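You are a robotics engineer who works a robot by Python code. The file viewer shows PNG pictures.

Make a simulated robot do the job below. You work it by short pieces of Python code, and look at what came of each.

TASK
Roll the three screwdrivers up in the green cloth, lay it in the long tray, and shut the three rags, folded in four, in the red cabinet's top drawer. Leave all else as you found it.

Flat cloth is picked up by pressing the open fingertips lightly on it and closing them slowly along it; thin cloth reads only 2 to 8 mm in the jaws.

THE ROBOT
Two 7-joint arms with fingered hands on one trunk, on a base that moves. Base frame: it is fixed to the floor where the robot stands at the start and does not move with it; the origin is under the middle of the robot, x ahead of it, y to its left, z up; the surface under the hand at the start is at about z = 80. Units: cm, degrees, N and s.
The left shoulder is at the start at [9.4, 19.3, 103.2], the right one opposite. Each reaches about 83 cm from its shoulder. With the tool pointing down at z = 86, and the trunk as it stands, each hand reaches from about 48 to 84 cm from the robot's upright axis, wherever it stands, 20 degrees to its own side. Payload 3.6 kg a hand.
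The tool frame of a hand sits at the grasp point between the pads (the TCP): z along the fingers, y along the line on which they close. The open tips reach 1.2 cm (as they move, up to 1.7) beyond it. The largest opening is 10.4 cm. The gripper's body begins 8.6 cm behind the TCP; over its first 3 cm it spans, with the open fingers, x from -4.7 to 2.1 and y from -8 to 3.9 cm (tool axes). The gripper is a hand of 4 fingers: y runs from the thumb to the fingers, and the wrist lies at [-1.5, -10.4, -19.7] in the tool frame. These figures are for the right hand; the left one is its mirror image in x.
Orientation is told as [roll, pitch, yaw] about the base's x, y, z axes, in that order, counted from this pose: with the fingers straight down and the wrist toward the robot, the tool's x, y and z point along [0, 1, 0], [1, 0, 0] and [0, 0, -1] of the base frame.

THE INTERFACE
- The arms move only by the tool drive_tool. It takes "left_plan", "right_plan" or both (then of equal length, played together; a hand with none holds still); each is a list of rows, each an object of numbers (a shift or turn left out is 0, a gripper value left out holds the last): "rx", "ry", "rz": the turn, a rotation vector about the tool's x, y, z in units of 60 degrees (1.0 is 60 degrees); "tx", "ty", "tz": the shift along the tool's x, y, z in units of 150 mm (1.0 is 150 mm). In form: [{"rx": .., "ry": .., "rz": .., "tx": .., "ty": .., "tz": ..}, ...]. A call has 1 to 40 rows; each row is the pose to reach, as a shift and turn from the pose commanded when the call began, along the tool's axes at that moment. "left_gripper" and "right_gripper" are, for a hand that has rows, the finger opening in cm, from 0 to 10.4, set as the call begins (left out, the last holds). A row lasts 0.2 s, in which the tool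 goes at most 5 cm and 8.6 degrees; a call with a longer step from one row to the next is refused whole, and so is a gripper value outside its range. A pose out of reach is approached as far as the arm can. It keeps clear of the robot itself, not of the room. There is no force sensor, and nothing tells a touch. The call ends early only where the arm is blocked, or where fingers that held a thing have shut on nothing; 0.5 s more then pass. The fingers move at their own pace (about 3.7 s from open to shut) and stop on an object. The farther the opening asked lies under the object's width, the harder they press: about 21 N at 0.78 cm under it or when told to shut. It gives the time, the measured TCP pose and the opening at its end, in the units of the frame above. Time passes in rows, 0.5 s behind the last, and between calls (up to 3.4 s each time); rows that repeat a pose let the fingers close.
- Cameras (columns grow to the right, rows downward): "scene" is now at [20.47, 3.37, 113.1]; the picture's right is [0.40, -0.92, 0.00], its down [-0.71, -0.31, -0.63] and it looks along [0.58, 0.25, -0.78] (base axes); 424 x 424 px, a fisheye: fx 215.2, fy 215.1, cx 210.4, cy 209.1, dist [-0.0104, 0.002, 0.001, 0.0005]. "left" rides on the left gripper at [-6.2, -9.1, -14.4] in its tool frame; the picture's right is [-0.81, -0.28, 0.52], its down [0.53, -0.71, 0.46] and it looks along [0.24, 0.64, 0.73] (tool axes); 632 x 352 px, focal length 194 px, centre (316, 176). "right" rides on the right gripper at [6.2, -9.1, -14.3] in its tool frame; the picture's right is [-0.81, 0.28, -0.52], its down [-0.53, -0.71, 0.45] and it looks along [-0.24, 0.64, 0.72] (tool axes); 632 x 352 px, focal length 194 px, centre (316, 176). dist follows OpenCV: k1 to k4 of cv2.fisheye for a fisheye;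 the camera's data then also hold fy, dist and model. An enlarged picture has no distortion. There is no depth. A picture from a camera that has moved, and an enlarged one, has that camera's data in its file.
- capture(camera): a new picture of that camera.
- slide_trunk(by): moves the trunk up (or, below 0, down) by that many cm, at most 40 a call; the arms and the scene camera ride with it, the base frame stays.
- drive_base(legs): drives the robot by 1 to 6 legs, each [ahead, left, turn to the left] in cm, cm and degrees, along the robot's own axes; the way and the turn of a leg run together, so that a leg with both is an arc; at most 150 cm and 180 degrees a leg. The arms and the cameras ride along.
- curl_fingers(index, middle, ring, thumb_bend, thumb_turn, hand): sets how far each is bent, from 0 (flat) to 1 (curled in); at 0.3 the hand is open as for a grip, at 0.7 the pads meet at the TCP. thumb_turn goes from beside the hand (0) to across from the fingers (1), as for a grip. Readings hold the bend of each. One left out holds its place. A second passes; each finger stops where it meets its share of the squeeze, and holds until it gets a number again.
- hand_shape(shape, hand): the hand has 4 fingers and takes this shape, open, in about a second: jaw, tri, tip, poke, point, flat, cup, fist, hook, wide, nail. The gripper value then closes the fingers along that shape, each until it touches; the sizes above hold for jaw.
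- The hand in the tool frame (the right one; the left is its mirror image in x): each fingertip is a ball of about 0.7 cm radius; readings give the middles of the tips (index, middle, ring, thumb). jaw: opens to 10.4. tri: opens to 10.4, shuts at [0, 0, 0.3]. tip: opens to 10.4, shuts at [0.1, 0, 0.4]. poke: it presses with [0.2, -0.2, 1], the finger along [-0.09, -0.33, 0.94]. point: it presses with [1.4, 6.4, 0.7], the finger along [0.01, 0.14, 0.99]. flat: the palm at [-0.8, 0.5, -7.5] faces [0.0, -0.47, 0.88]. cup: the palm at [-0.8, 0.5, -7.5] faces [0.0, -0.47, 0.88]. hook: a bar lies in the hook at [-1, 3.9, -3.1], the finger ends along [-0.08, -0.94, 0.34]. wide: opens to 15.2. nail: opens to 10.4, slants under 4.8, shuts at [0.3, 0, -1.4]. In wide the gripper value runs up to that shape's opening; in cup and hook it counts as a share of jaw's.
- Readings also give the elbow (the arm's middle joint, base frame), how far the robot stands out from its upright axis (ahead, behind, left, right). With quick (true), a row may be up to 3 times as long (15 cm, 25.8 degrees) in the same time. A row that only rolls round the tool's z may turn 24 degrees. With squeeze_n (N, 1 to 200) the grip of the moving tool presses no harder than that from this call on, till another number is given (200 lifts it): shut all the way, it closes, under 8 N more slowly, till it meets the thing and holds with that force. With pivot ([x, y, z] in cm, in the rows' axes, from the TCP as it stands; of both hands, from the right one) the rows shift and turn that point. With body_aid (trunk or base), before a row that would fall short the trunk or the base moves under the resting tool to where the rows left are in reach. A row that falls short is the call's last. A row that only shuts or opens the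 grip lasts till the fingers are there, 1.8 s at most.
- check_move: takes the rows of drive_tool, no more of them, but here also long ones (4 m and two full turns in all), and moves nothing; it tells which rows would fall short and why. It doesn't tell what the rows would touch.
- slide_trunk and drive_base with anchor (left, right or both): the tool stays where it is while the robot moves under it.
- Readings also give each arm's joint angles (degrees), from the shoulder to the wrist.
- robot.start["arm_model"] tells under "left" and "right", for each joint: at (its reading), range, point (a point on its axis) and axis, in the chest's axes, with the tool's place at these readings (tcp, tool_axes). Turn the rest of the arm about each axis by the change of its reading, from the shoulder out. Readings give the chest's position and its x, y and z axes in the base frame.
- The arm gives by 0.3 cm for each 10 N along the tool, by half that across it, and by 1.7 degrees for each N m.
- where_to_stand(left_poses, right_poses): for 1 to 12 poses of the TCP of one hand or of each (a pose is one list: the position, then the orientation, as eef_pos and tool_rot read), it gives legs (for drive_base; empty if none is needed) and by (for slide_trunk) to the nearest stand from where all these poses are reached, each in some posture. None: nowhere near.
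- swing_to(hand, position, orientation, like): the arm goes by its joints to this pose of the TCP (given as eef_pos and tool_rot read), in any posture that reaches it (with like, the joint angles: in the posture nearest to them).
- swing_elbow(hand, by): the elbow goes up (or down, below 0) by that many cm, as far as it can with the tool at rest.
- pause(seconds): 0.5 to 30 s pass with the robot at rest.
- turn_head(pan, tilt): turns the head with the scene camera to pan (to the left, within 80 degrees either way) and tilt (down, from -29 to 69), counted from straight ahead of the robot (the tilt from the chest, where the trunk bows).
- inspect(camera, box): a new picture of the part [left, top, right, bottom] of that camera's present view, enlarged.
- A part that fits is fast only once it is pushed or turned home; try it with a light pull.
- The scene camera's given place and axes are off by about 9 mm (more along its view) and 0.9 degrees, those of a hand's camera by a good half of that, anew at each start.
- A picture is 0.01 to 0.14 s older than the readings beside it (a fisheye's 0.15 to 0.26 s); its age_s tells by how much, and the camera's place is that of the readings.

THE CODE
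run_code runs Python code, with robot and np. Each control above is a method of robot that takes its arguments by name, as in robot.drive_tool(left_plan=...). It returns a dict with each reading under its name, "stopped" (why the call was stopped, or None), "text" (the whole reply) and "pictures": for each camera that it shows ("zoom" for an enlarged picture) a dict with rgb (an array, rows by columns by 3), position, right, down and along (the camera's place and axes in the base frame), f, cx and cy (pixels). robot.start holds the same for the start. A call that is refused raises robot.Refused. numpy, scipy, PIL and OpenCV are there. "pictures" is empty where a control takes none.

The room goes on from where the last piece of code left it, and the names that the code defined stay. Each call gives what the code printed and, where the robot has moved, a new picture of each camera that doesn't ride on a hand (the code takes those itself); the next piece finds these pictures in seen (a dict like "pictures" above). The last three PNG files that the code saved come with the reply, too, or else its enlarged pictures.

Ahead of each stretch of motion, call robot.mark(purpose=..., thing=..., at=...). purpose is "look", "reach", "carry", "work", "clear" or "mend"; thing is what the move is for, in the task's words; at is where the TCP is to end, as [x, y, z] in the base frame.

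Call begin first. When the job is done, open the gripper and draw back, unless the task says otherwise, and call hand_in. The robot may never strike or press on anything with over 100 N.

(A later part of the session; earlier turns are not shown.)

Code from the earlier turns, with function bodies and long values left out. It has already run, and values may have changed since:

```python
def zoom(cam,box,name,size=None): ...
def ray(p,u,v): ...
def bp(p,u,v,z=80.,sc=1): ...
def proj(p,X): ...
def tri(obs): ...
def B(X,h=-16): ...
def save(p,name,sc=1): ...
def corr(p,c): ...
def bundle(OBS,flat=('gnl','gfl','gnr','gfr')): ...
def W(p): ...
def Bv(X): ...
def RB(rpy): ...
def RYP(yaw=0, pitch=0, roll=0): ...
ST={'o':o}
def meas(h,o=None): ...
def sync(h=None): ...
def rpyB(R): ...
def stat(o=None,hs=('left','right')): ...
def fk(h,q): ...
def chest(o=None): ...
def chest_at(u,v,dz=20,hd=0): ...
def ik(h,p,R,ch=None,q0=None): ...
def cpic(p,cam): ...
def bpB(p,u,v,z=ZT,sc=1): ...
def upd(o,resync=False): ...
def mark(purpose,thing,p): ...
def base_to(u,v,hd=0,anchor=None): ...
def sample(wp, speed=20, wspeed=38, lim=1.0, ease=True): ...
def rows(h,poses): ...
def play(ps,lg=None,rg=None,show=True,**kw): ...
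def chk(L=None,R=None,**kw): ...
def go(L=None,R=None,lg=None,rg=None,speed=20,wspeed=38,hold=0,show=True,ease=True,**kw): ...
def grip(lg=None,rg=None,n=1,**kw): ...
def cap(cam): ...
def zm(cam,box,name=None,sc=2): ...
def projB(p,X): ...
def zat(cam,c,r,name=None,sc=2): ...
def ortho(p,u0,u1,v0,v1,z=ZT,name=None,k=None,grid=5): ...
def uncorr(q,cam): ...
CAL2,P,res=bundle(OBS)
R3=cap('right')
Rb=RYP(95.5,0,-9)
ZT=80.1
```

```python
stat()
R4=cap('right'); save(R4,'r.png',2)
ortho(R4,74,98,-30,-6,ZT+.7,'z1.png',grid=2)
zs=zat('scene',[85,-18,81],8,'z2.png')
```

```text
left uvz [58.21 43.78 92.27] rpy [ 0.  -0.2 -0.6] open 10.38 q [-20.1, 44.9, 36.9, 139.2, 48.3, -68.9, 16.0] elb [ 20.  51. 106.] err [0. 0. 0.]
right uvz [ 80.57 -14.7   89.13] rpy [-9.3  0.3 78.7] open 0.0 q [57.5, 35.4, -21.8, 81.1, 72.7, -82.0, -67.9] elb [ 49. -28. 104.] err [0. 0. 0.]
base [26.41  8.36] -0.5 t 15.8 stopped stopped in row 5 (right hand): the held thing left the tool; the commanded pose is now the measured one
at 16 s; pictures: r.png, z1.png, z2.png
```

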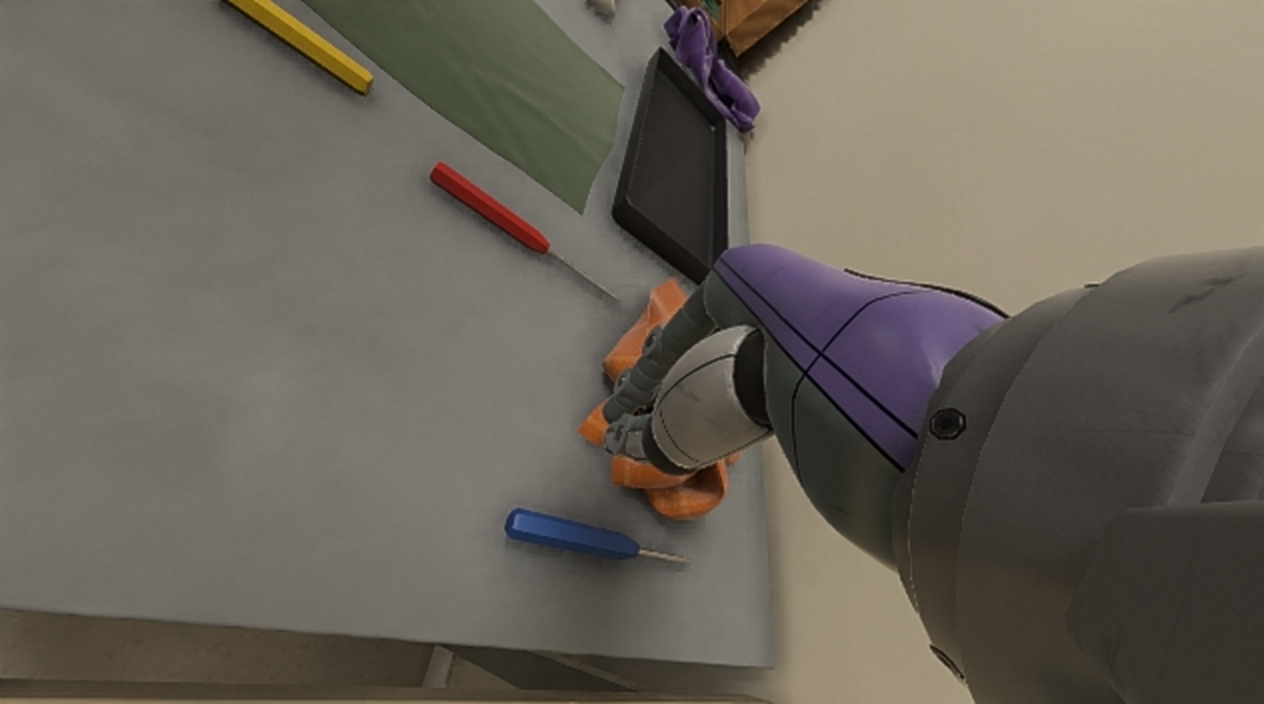

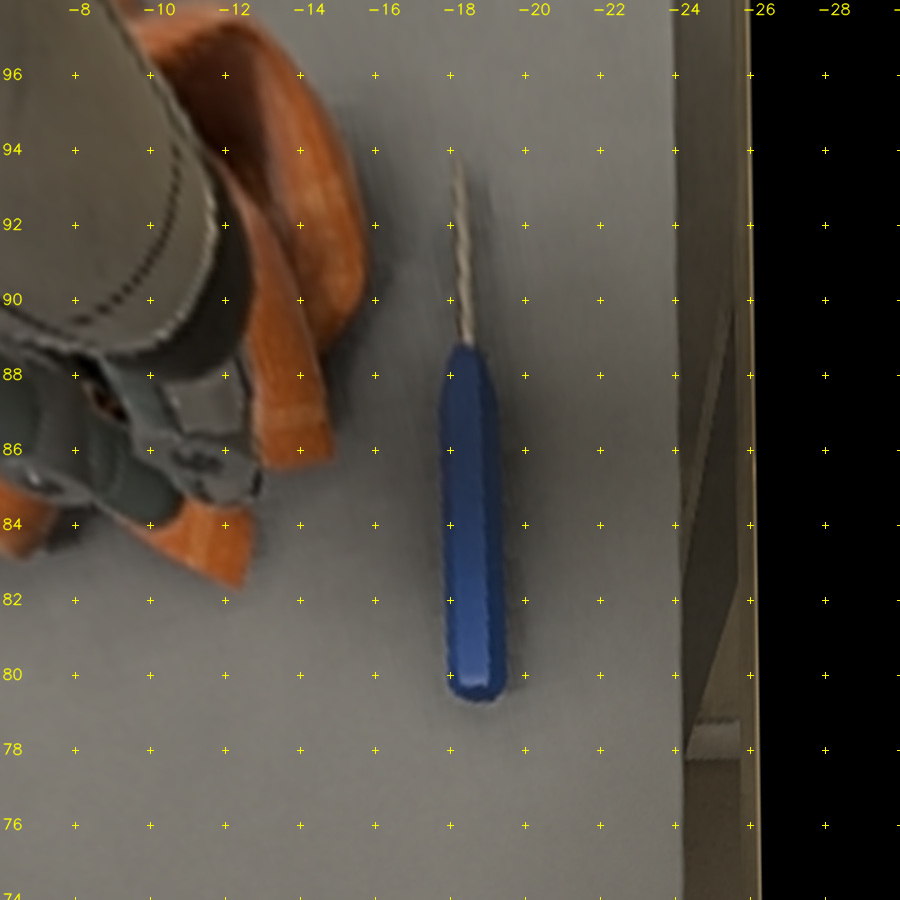

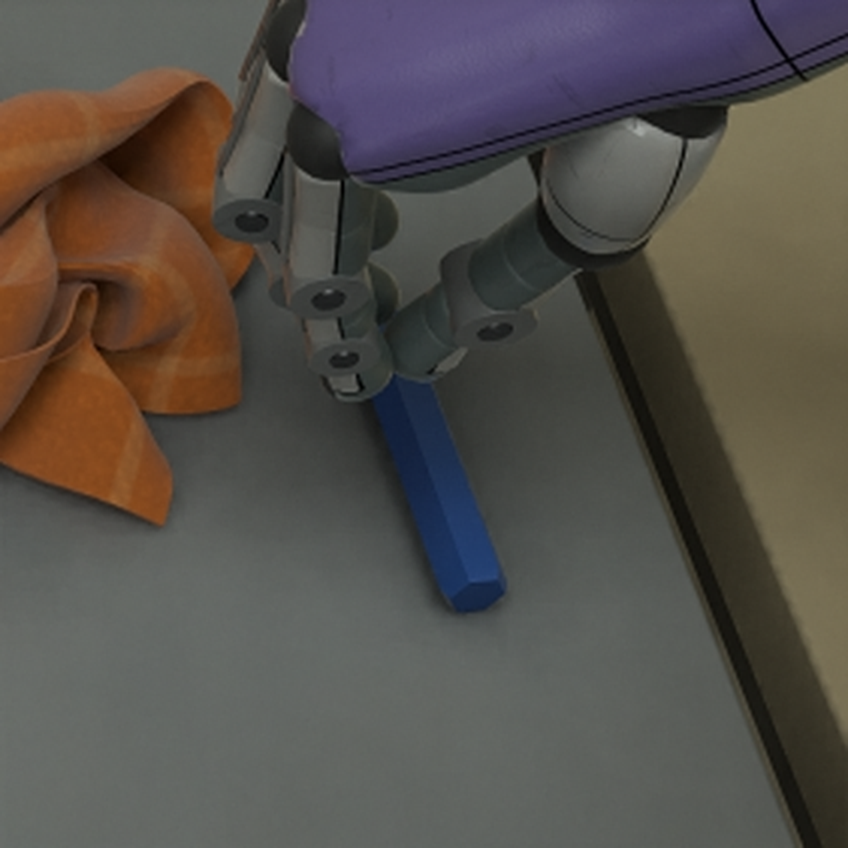

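```python
for dz in (20,15,12,10):
    print(dz,ik('right',[85.3,-18.5,79.8],RYP(92),chest_at(26.4,8.4,dz,-.5)))
    for bu in (16,22):
        ch=chest_at(bu,24,dz)
        print('   ',bu,[ (ik('right',p,R,ch)[:2]) for p,R in [([60,22,82],RYP(0,-45)),([62,22,82],RYP(0,45)),([75,22,82],RYP(0,45))]])
```

```text
20 (array([  85.,   20.,  -48.,   11.,   89.,  -81., -113.]), 2.2, array([ 59., -20., 111.]))
    16 [(array([  1.,  -5., -25., 103., -92., -23.,  81.]), 0.0), (array([ 76.,  11., -64.,  66.,  57., -94.,  47.]), 0.0), (array([ 91.,  -9., -62.,  11.,  58., -78.,  20.]), 4.05)]
    22 [(array([ -10.,   -4.,  -27.,  109., -105.,  -24.,   92.]), 0.0), (array([ 70.,  18., -66.,  84.,  57., -97.,  57.]), 0.0), (array([ 90.,  -3., -80.,  25.,  74., -82.,  28.]), 0.0)]
15 (array([  93.,   21.,  -47.,   11.,   88.,  -87., -111.]), 0.09, array([ 61., -20., 108.]))
    16 [(array([ 12.,  10., -41., 115., -72., -44.,  70.]), 0.0), (array([ 83.,  15., -66.,  76.,  63., -99.,  53.]), 0.0), (array([ 99., -10., -59.,  11.,  56., -85.,  20.]), 2.21)]
    22 [(array([ -3.,   6., -38., 120., -84., -38.,  73.]), 0.0), (array([  79.,   21.,  -68.,   93.,   64., -101.,   64.]), 0.0), (array([ 92.,   5., -70.,  47.,  67., -92.,  38.]), 0.0)]
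12 (array([ 93.,  32., -59.,  35., 101., -86., -97.]), 0.0, array([ 59., -26., 105.]))
    16 [(array([ 15.,  12., -44., 121., -67., -50.,  64.]), 0.0), (array([  85.,   15.,  -61.,   80.,   62., -105.,   55.]), 0.0), (array([104., -10., -65.,  11.,  64., -88.,  20.]), 1.23)]
    22 [(array([  2.,  10., -43., 126., -78., -45.,  67.]), 0.0), (array([  84.,   22.,  -68.,   97.,   67., -104.,   67.]), 0.0), (array([ 97.,   8., -73.,  54.,  71., -95.,  43.]), 0.0)]
10 (array([ 95.,  36., -61.,  42., 104., -86., -93.]), 0.0, array([ 59., -27., 103.]))
    16 [(array([ 17.,  12., -45., 125., -64., -53.,  60.]), 0.0), (array([  94.,   19.,  -70.,   83.,   72., -101.,   60.]), 0.0), (array([107., -10., -68.,  11.,  67., -90.,  20.]), 0.64)]
    22 [(array([  3.,  10., -44., 130., -76., -46.,  62.]), 0.0), (array([ 94.,  25., -75.,  99.,  75., -99.,  71.]), 0.0), (array([  97.,    9.,  -67.,   58.,   67., -100.,   44.]), 0.0)]
at 16 s; pictures: none, as the robot has not moved
```

```python
mark('mend','blue screwdriver',[85.2,-18.5,80.5])
base_to(30.2,8.0,-.5)
upd(robot.hand_shape(shape='nail',hand='right')); print(ST['o']['right_fingertips'],ST['o']['right_opening'])
Rb=RYP(92)
chk(R=[([85.2,-18.5,85],Rb),([85.2,-18.5,79.8],Rb)])
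go(R=[([85.2,-18.5,84.5],Rb)],rg=2.8,hold=6)
print(ST['o']['right_fingertips'],ST['o']['right_bend'])
R5=cap('right'); zr=zm('right',[220,140,400,280],'r.png',2)
ortho(R5,74,98,-30,-6,ZT+.7,'z1.png',grid=2);zs=zat('scene',[85,-18,83],8,'z2.png')
```

```text
[[0.09, 5.27, 0.35], [-0.88, -0.51, -4.39], [-2.49, -0.8, -5.44], [0.11, -5.49, 0.26]] 9.6
5 rows: every row is in reach
right fingertips at the last pose, as now bent (base frame): [[77.9, -36.0, 79.5], [77.5, -41.9, 84.4], [79.0, -42.5, 85.3], [75.3, -46.9, 79.7]]
right uvz [ 85.09 -18.46  84.56] rpy [ 0.   0.  91.9] open 2.81 q [71.9, 28.6, -28.0, 45.4, 76.0, -92.1, -94.6] elb [ 58. -26. 107.] err [-0.11  0.04  0.06]
base [30.14  7.44] -0.7 t 20.5 stopped None
[[0.17, 2.12, -1.46], [-0.93, -0.33, -4.66], [-2.54, -0.81, -5.58], [0.14, -2.2, -1.54]] [0.71, 0.93, 0.95, 0.5, 1.0]
at 21 s; pictures: scene, r.png, z1.png, z2.png
```

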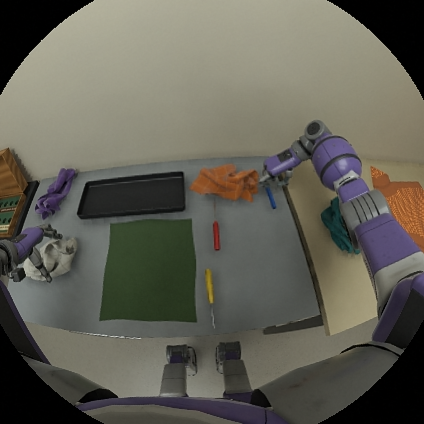

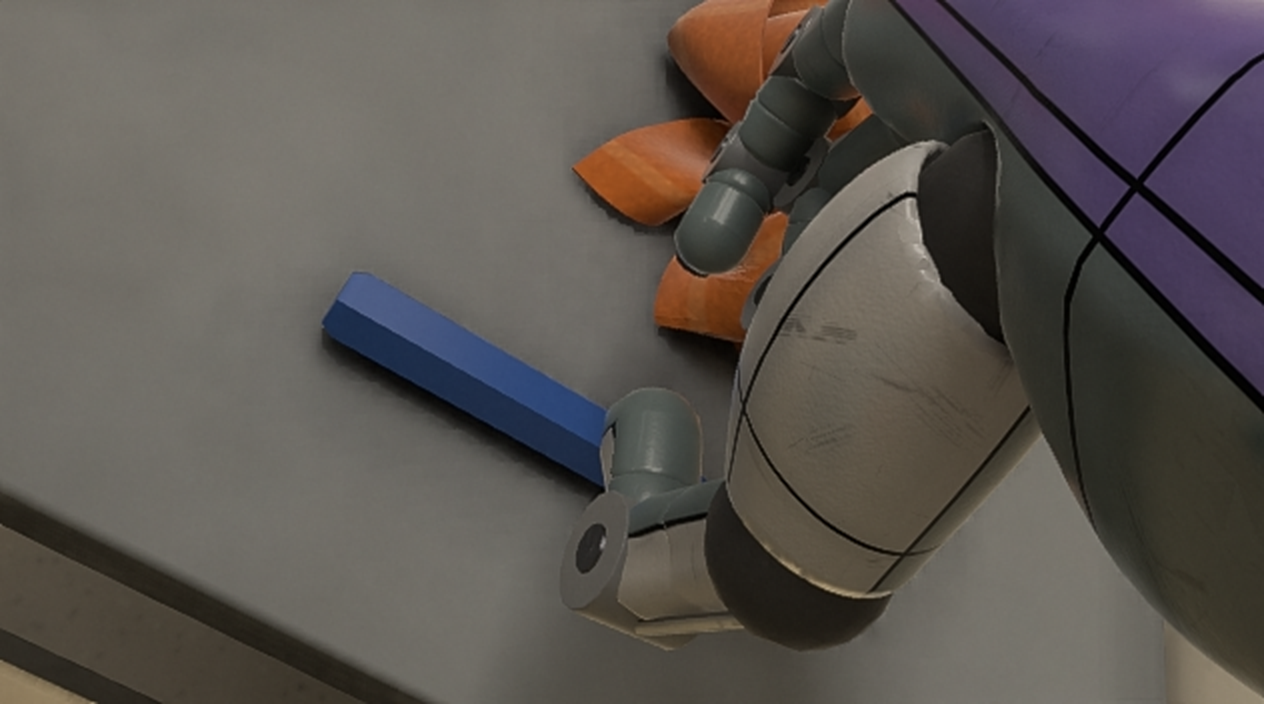

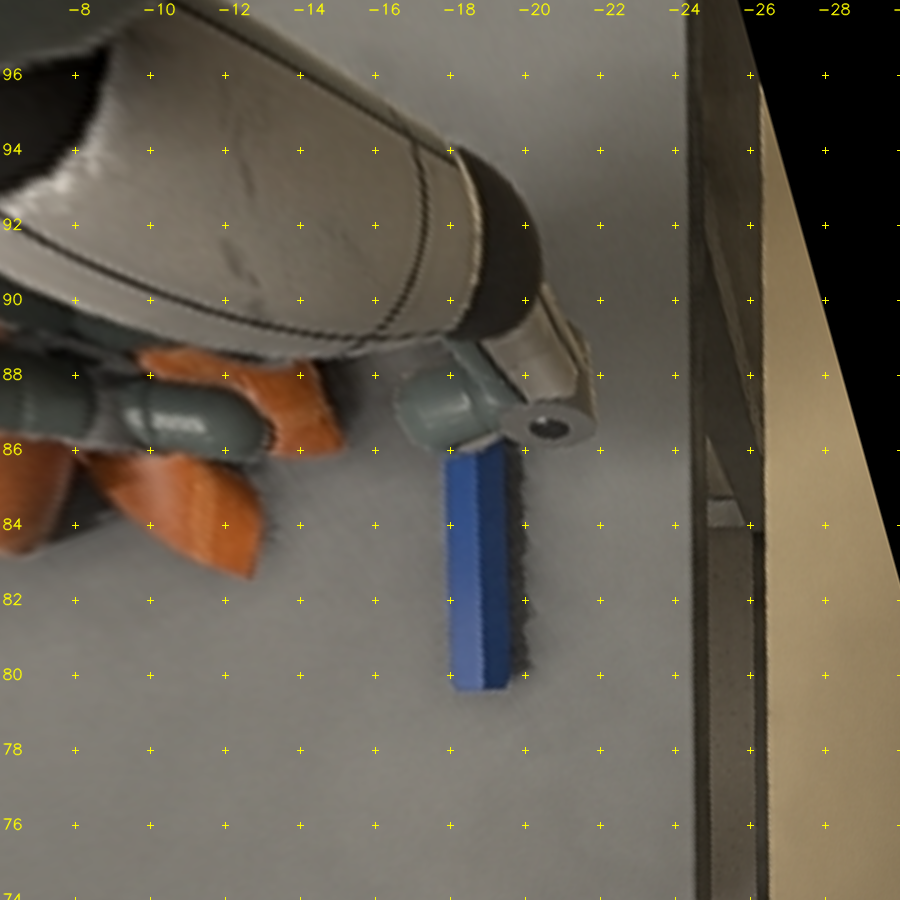

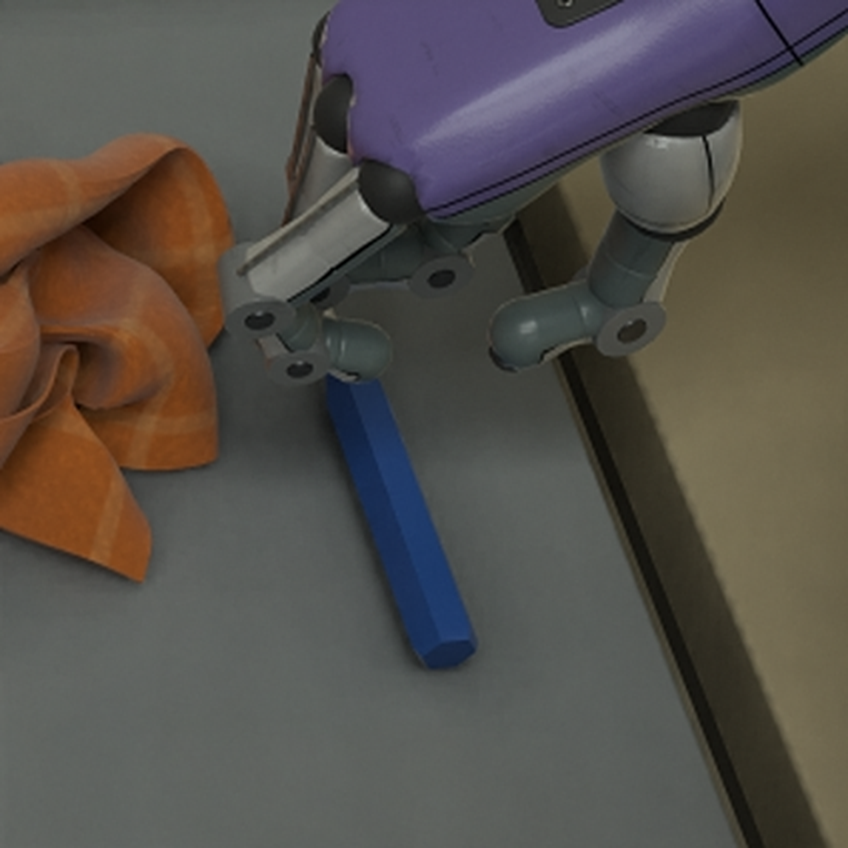

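```python
go(R=[([85.3,-18.55,79.5],Rb)],speed=6)
print(ST['o']['right_fingertips'],ST['o']['right_bend'])
zs=zat('scene',[85,-18,81],6,'z2.png');zr=zm('right',[220,140,400,280],'r.png',2)
```

```text
right uvz [ 85.2  -18.52  79.54] rpy [ 0.   0.  91.9] open 2.84 q [74.6, 23.7, -29.0, 28.8, 74.1, -86.6, -105.6] elb [ 60. -23. 108.] err [-0.1   0.03  0.04]
base [30.14  7.45] -0.7 t 22.2 stopped None
[[0.17, 2.12, -1.46], [-0.93, -0.33, -4.66], [-2.54, -0.81, -5.58], [0.14, -2.2, -1.54]] [0.71, 0.93, 0.95, 0.5, 1.0]
at 22 s; pictures: scene, z2.png, r.png
```

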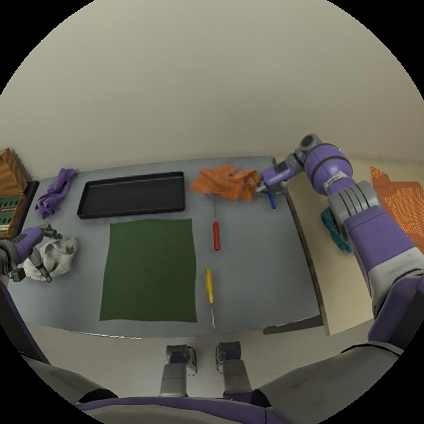

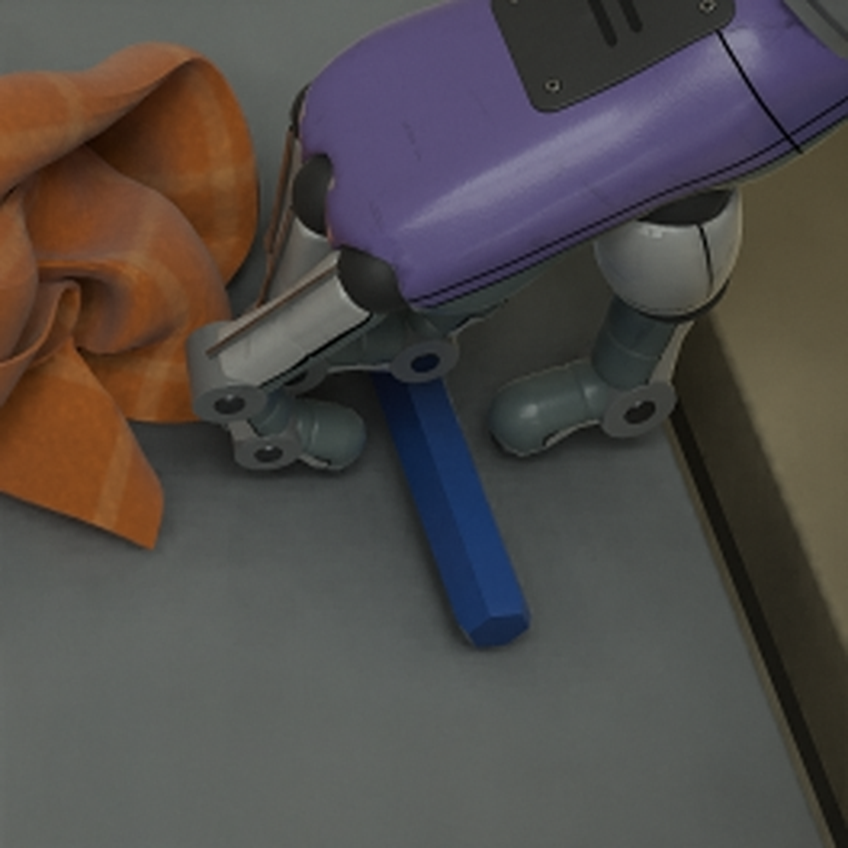

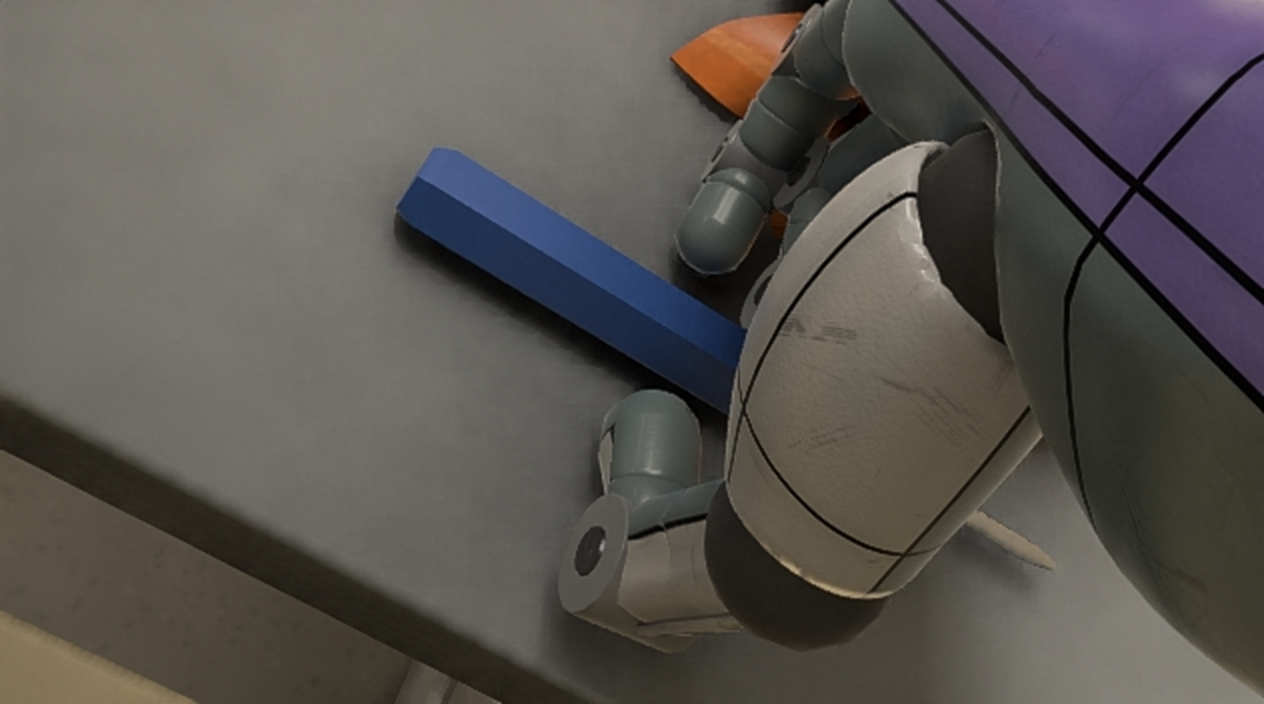

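```python
go(R=[([85.3,-18.55,79.1],Rb)],speed=6,ease=False)
print(ST['o']['right_fingertips'],ST['o']['right_bend'])
grip(rg=0,squeeze_n=5)
print(ST['o']['right_fingertips'],ST['o']['right_bend'])
zs=zat('scene',[85,-18,81],6,'z2.png');zr=zm('right',[220,140,400,280],'r.png',2)
```

```text
right uvz [ 85.19 -18.55  79.31] rpy [-0.1  0.  91.9] open 2.87 q [75.0, 23.3, -29.1, 27.4, 74.0, -86.3, -106.5] elb [ 60. -23. 108.] err [-0.11  0.    0.21]
base [30.14  7.44] -0.7 t 22.8 stopped None
[[0.17, 2.12, -1.46], [-0.93, -0.33, -4.66], [-2.54, -0.81, -5.58], [0.14, -2.2, -1.54]] [0.71, 0.93, 0.95, 0.5, 1.0]
right uvz [ 85.25 -18.53  79.3 ] rpy [-0.1 -0.1 91.9] open 1.28 q [75.3, 23.1, -29.1, 26.8, 74.0, -86.2, -106.8] elb [ 60. -23. 108.] err [-0.05  0.02  0.2 ]
base [30.14  7.45] -0.7 t 24.3 stopped None
[[0.35, 1.13, -1.39], [-0.91, -0.48, -5.2], [-2.5, -0.69, -5.96], [0.31, -1.46, -1.61]] [0.74, 0.96, 0.98, 0.5, 1.0]
at 24 s; pictures: scene, z2.png, r.png
```

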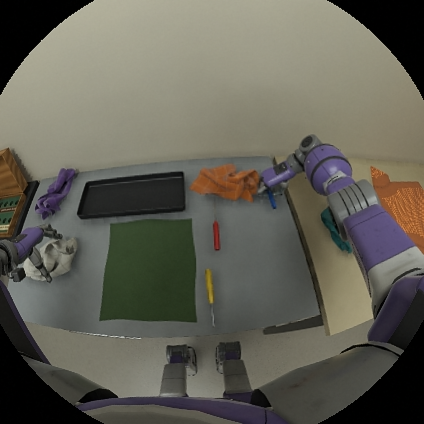

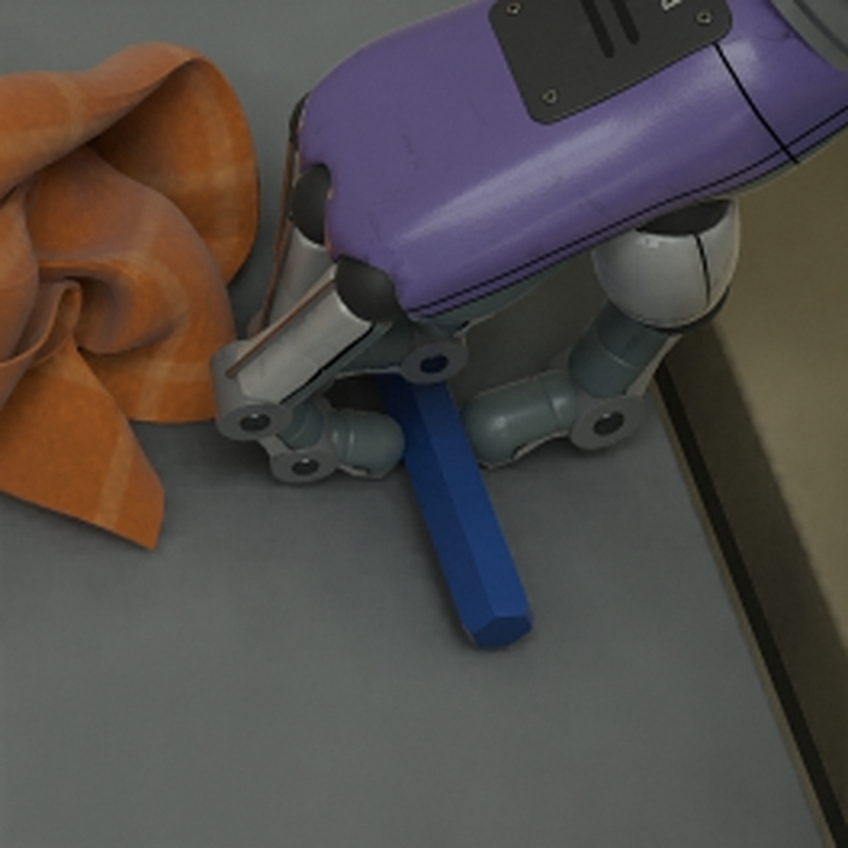

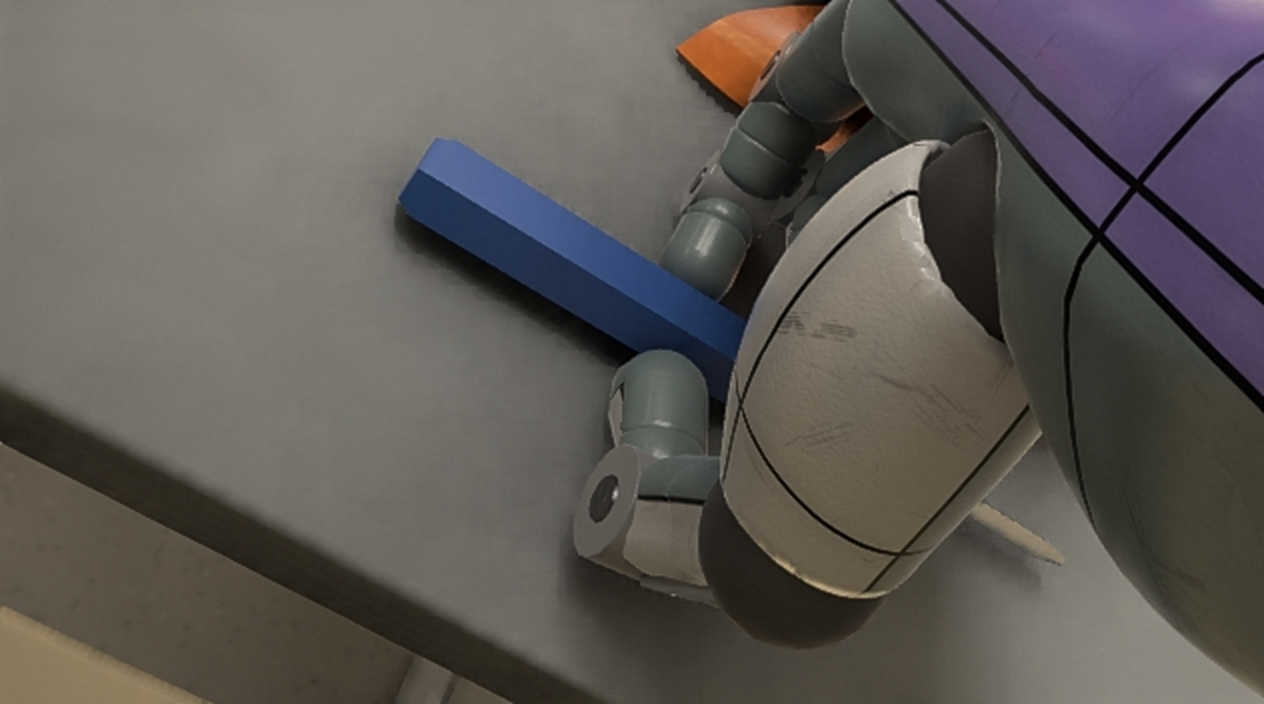

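```python
mark('carry','blue screwdriver',[59,21.2,79.8])
go(R=[([85.3,-18.55,82.3],Rb,4),([84,-17,87],RYP(85),12),([78,-7,90],RYP(48)),([71.1,7.6,86],RYP(0))])
print(ST['o']['right_fingertips'])
base_to(18,21); stat()
R4=cap('right'); zr=zm('right',[220,140,400,280],'r.png',2)
zs=zat('scene',[63,20,82],16,'z1.png')
```

```text
right uvz [70.97  7.63 86.09] rpy [ 0.1 -0.2  0. ] open 1.19 q [34.8, 8.7, -45.8, 119.6, -11.2, -95.9, 43.6] elb [ 44. -14.  93.] err [-0.13  0.03  0.09]
base [30.14  7.44] -0.7 t 28.5 stopped None
[[0.34, 1.13, -1.38], [-0.88, -0.34, -5.69], [-2.59, -0.54, -6.34], [0.31, -1.46, -1.61]]
left uvz [49.48 57.29 92.26] rpy [ 0.  -0.2 -0. ] open 10.38 q [-20.1, 44.9, 36.9, 139.2, 48.3, -68.9, 16.0] elb [ 11.  64. 106.] err [0. 0. 0.]
right uvz [58.86 21.61 86.08] rpy [ 0.1 -0.2  0.9] open 1.19 q [34.8, 8.8, -45.7, 119.6, -11.1, -95.8, 43.4] elb [32. -1. 93.] err [0. 0. 0.]
base [17.89 21.34] 0.0 t 30.7 stopped None
at 31 s; pictures: scene, r.png, z1.png
```

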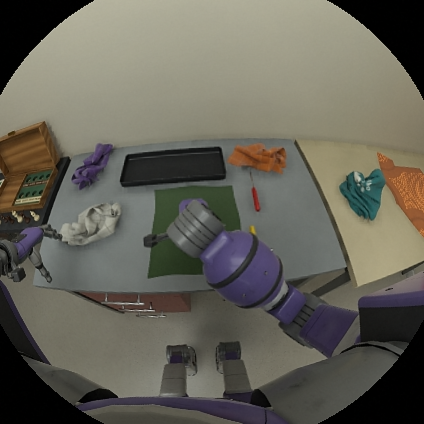

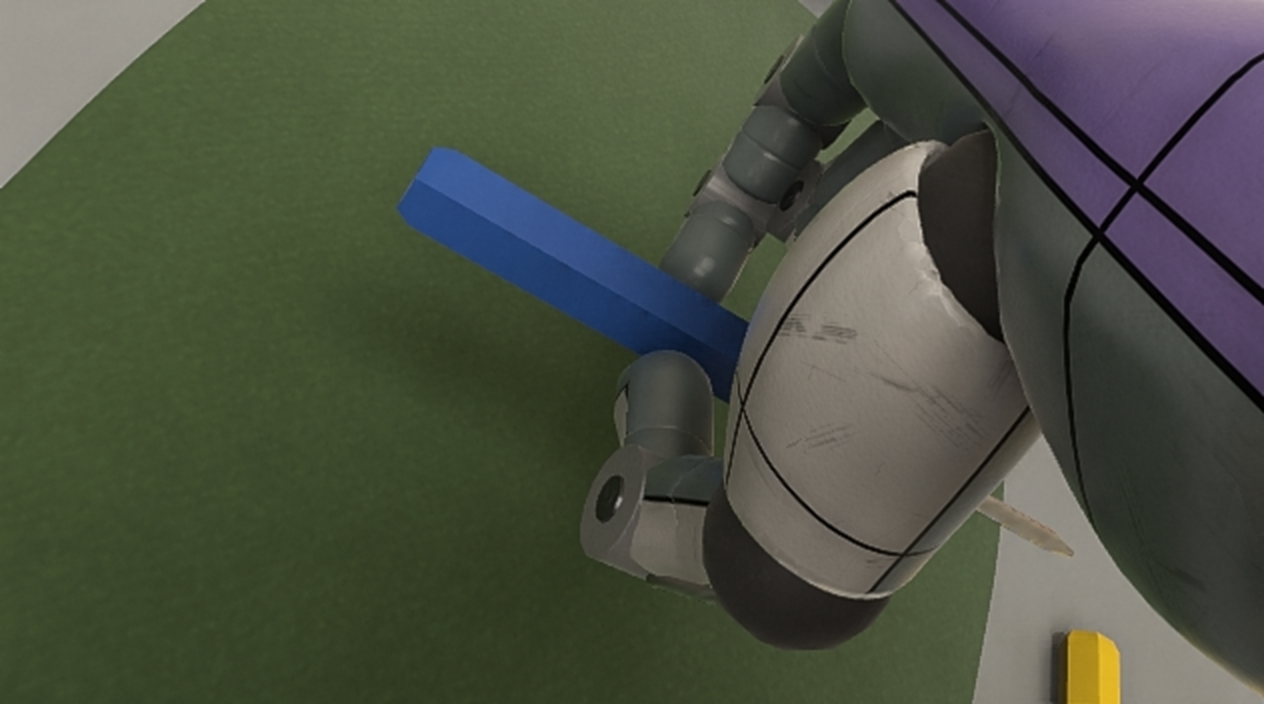

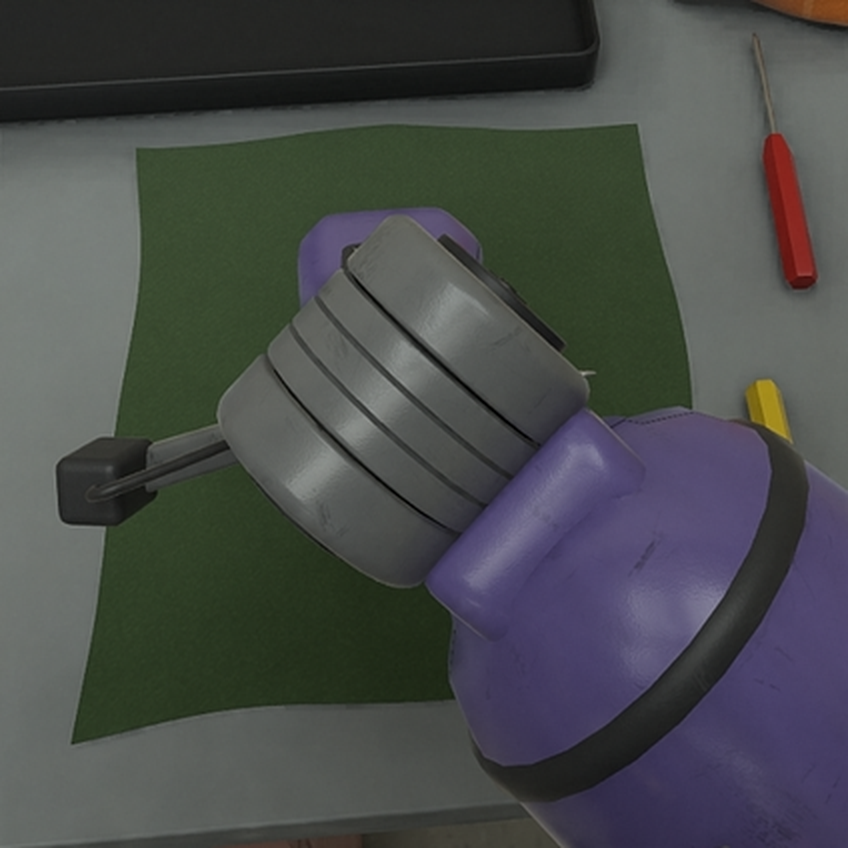

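```python
def triB(obs): X,e=tri(obs); return Bv(X),e
tipb,e=triB([(zs,596,373,2),(zr,1074,553,2)]); print(tipb,e, bpB(zr,425,178,87.5,2))
print('red',bpB(zs,801,278,ZT+.7,2),bpB(zs,775,135,ZT+.7,2),bpB(zs,754,34,ZT+.7,2))
go(R=[([59.4,21.3,81],RYP(-1)),([59.4,21.3,79.7],RYP(-1),5)],speed=12)
mark('clear','blue screwdriver',[59.4,21.3,84])
grip(rg=2.9)
mark('reach','red screwdriver',[73.5,0.6,79.2])
go(R=[([59.4,21.3,84],RYP(0),10),([66,11,88],RYP(42)),([73.3,0.7,84],RYP(88))])
R5=cap('right'); ortho(R5,62,86,-12,12,ZT+.7,'z1.png',grid=2)
zs=zat('scene',[63,18,80],18); ortho(zs,44,84,-4,36,ZT+.7,'z2.png');
```

```text
[58.94 12.8  87.85] [0.02, 0.02] [58.49 27.12 87.5 ]
red [67.58  1.26 80.8 ] [76.6   0.77 80.8 ] [83.86  0.51 80.8 ]
right uvz [59.4  21.27 79.64] rpy [-0.1  0.  -1.1] open 1.19 q [33.6, 12.1, -49.3, 110.0, -12.1, -85.2, 51.3] elb [32. -2. 93.] err [-0.   -0.03 -0.06]
base [17.87 21.36] 0.0 t 31.9 stopped None
right uvz [59.4  21.28 79.7 ] rpy [-0.1  0.  -1.1] open 2.87 q [33.6, 12.1, -49.2, 110.1, -12.1, -85.2, 51.3] elb [32. -2. 93.] err [-0.   -0.02  0.  ]
base [17.87 21.36] 0.0 t 33.4 stopped None
right uvz [73.35  0.67 84.04] rpy [ 0.   0.  87.9] open 2.87 q [70.4, 30.5, -38.8, 55.3, 83.6, -82.5, -81.8] elb [ 46. -12. 106.] err [ 0.05 -0.03  0.04]
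base [17.87 21.36] 0.0 t 36.9 stopped None
at 37 s; pictures: scene, z1.png, z2.png
```

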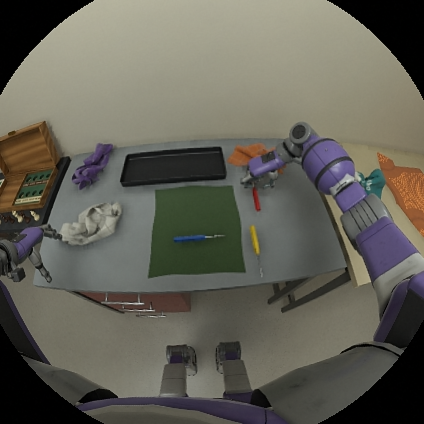

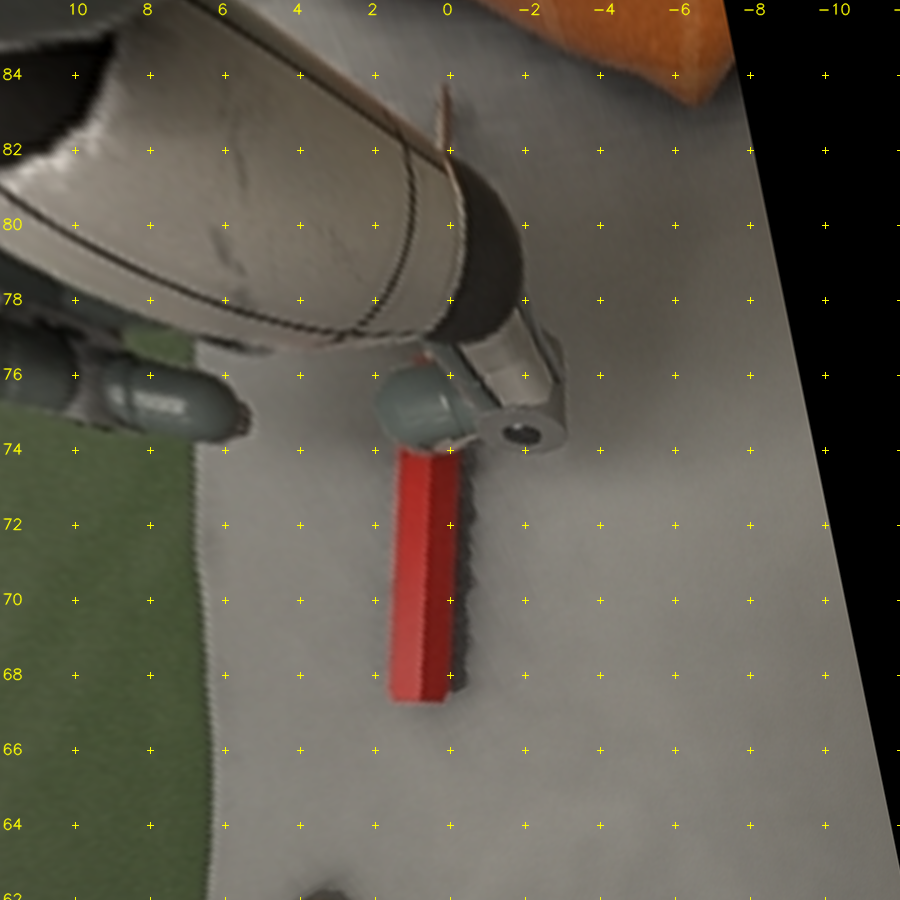

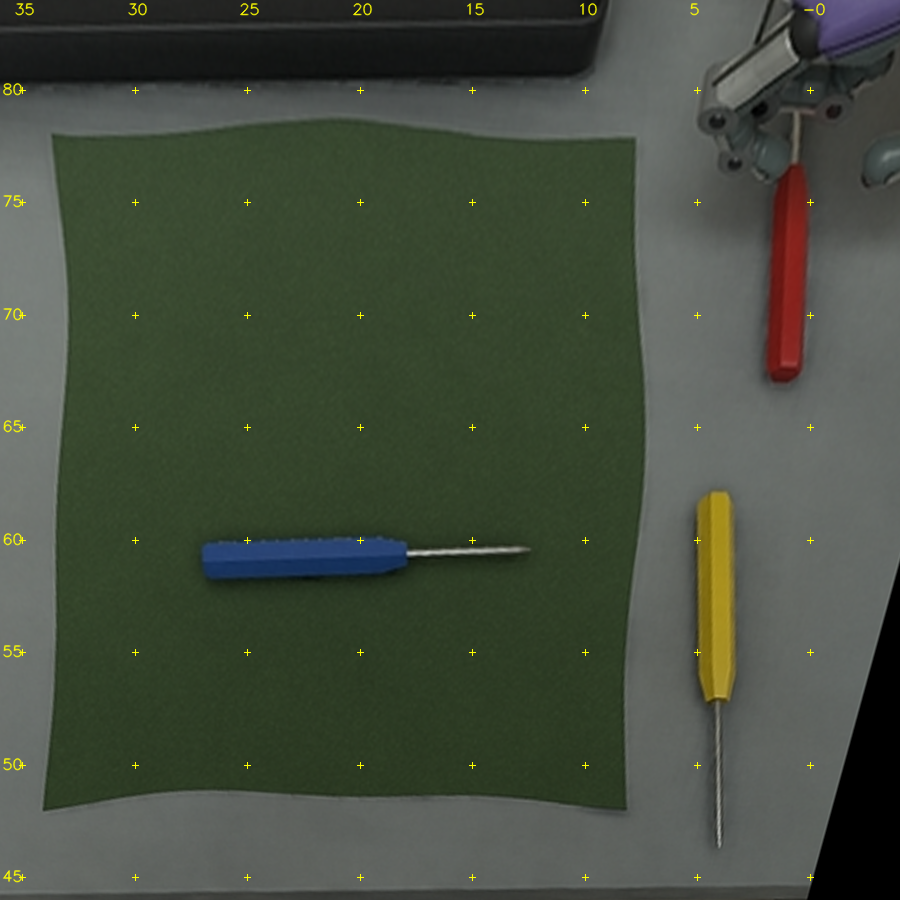

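```python
Rr=RYP(87.5)
go(R=[([73.6,0.65,80.2],Rr,10),([73.6,0.65,79.1],Rr,4)])
grip(rg=0,squeeze_n=5); print(ST['o']['right_fingertips'])
mark('carry','red screwdriver',[61.5,21.2,81.2])
go(R=[([73.6,0.65,82.3],Rr,4),([72.5,2.5,86],RYP(78),12),([66,13,87.5],RYP(38)),([61.6,21.2,84],RYP(1))])
zr=zm('right',[200,120,420,290],'r.png',2); zs=zat('scene',[61,20,82],12,'z1.png')
```

```text
right uvz [73.64  0.69 79.3 ] rpy [ 0.1 -0.2 87.5] open 2.9 q [70.6, 25.7, -38.9, 42.9, 82.6, -78.7, -90.5] elb [ 47. -10. 106.] err [0.04 0.04 0.2 ]
base [17.87 21.36] 0.0 t 38.2 stopped None
right uvz [73.65  0.72 79.29] rpy [ 0.1 -0.3 87.5] open 1.28 q [70.5, 25.8, -38.9, 43.0, 82.6, -78.7, -90.4] elb [ 47. -10. 106.] err [0.05 0.07 0.19]
base [17.87 21.36] 0.0 t 39.7 stopped None
[[0.25, 1.25, -1.36], [-0.88, -0.45, -5.05], [-2.55, -0.72, -5.9], [0.27, -1.48, -1.5]]
right uvz [61.56 21.16 83.95] rpy [0.1 0.  1.1] open 1.19 q [40.2, 12.7, -48.4, 112.9, -5.4, -90.5, 48.5] elb [35. -3. 94.] err [-0.04 -0.04 -0.05]
base [17.87 21.36] 0.0 t 43.6 stopped None
at 44 s; pictures: scene, r.png, z1.png
```

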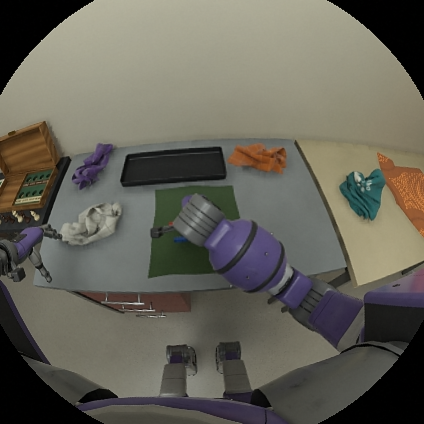

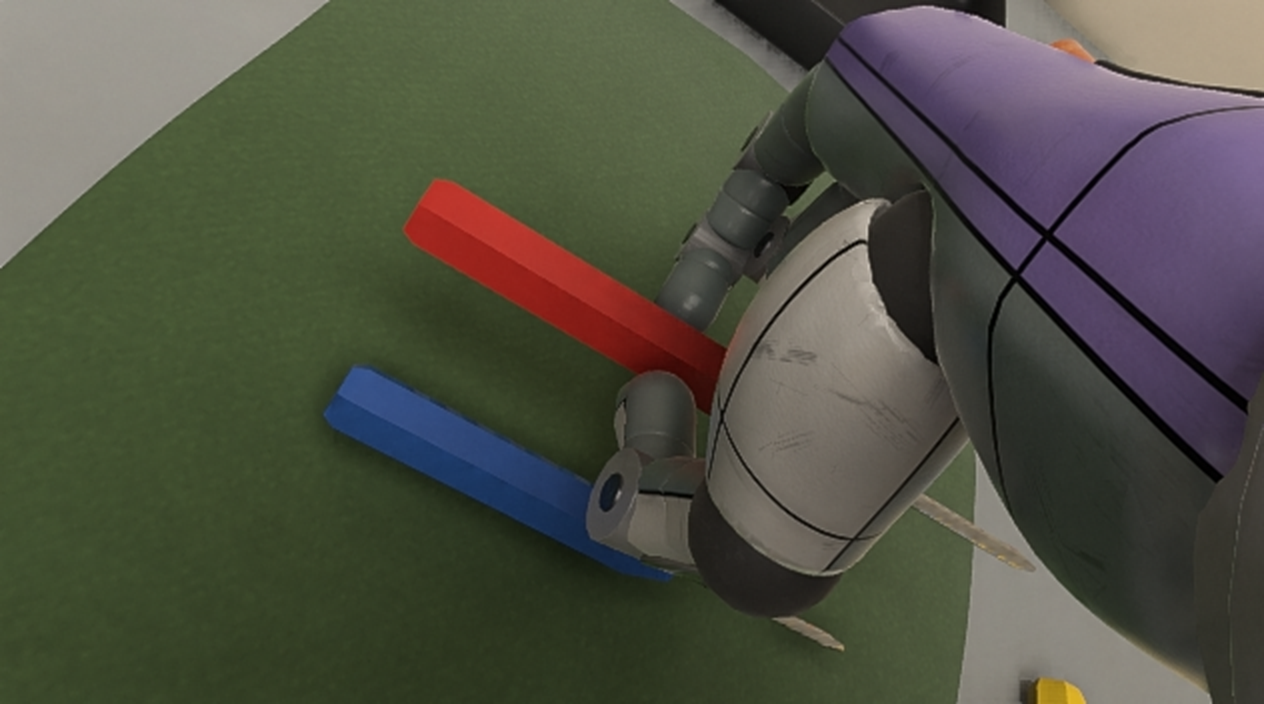

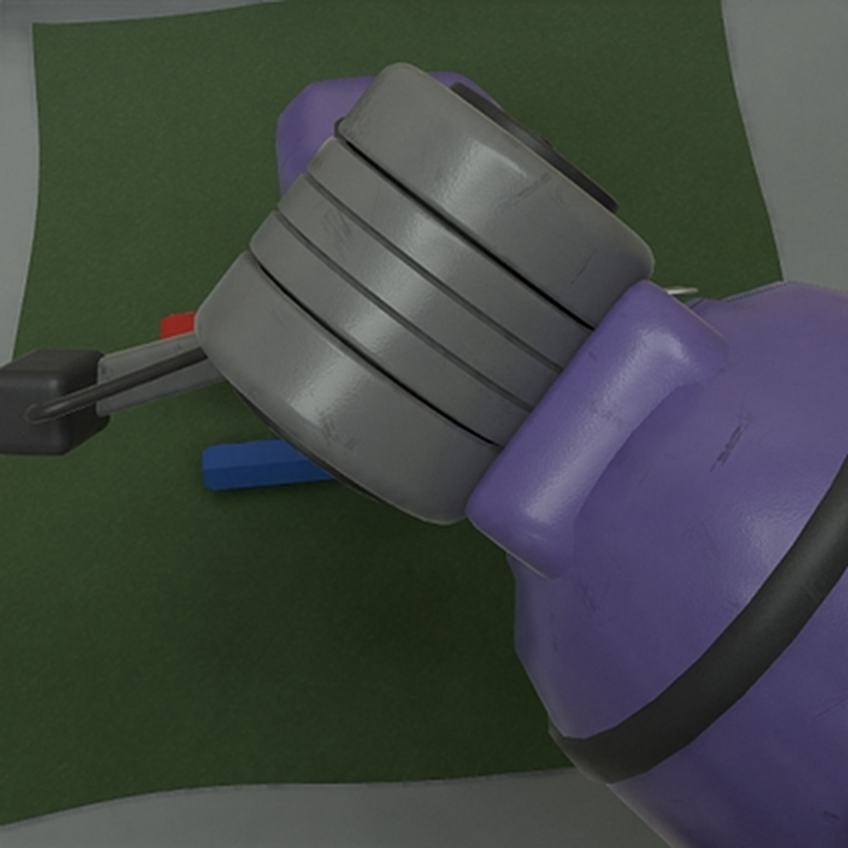

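```python
print(triB([(zs,698,290,2),(zr,1035,570,2)]),bpB(zr,425,208,85.4,2),'blue',bpB(zr,342,392,81,2),bpB(zr,845,650,81,2))
go(R=[([61.6,21.2,81.05],RYP(1))],speed=6)
mark('clear','red screwdriver',[61.6,21.2,85])
grip(rg=2.9)
mark('reach','yellow screwdriver',[56.4,4,79.2])
go(R=[([61.6,21.2,84.5],RYP(2),10),([59.5,12,87],RYP(44)),([56.3,4.0,83.5],RYP(90))])
R5=cap('right'); ortho(R5,44,68,-8,16,ZT+.7,'z1.png',grid=2)
zs=zat('scene',[60,18,80],16); ortho(zs,44,80,0,36,ZT+.9,'z2.png');
```

```text
(array([61.52, 11.08, 85.75]), [0.04, 0.04]) [61.13 27.48 85.4 ] blue [58.91 26.8  81.  ] [59.43 12.42 81.  ]
right uvz [61.65 21.17 81.05] rpy [0.1 0.  0.8] open 1.19 q [38.4, 12.9, -49.0, 108.8, -7.1, -85.4, 49.8] elb [34. -3. 94.] err [ 0.05 -0.03  0.  ]
base [17.87 21.36] 0.0 t 44.8 stopped None
right uvz [61.64 21.18 81.05] rpy [0.1 0.  0.8] open 2.81 q [38.3, 12.9, -49.0, 108.8, -7.1, -85.4, 49.8] elb [34. -3. 94.] err [ 0.04 -0.02  0.  ]
base [17.87 21.36] 0.0 t 46.1 stopped None
right uvz [56.33  3.99 83.5 ] rpy [-0.1 -0.4 89.7] open 2.81 q [45.9, 54.2, -42.0, 106.5, 86.9, -66.5, -59.7] elb [ 33. -22. 106.] err [ 0.03 -0.01  0.  ]
base [17.87 21.36] 0.0 t 49.4 stopped None
at 49 s; pictures: scene, z1.png, z2.png
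```

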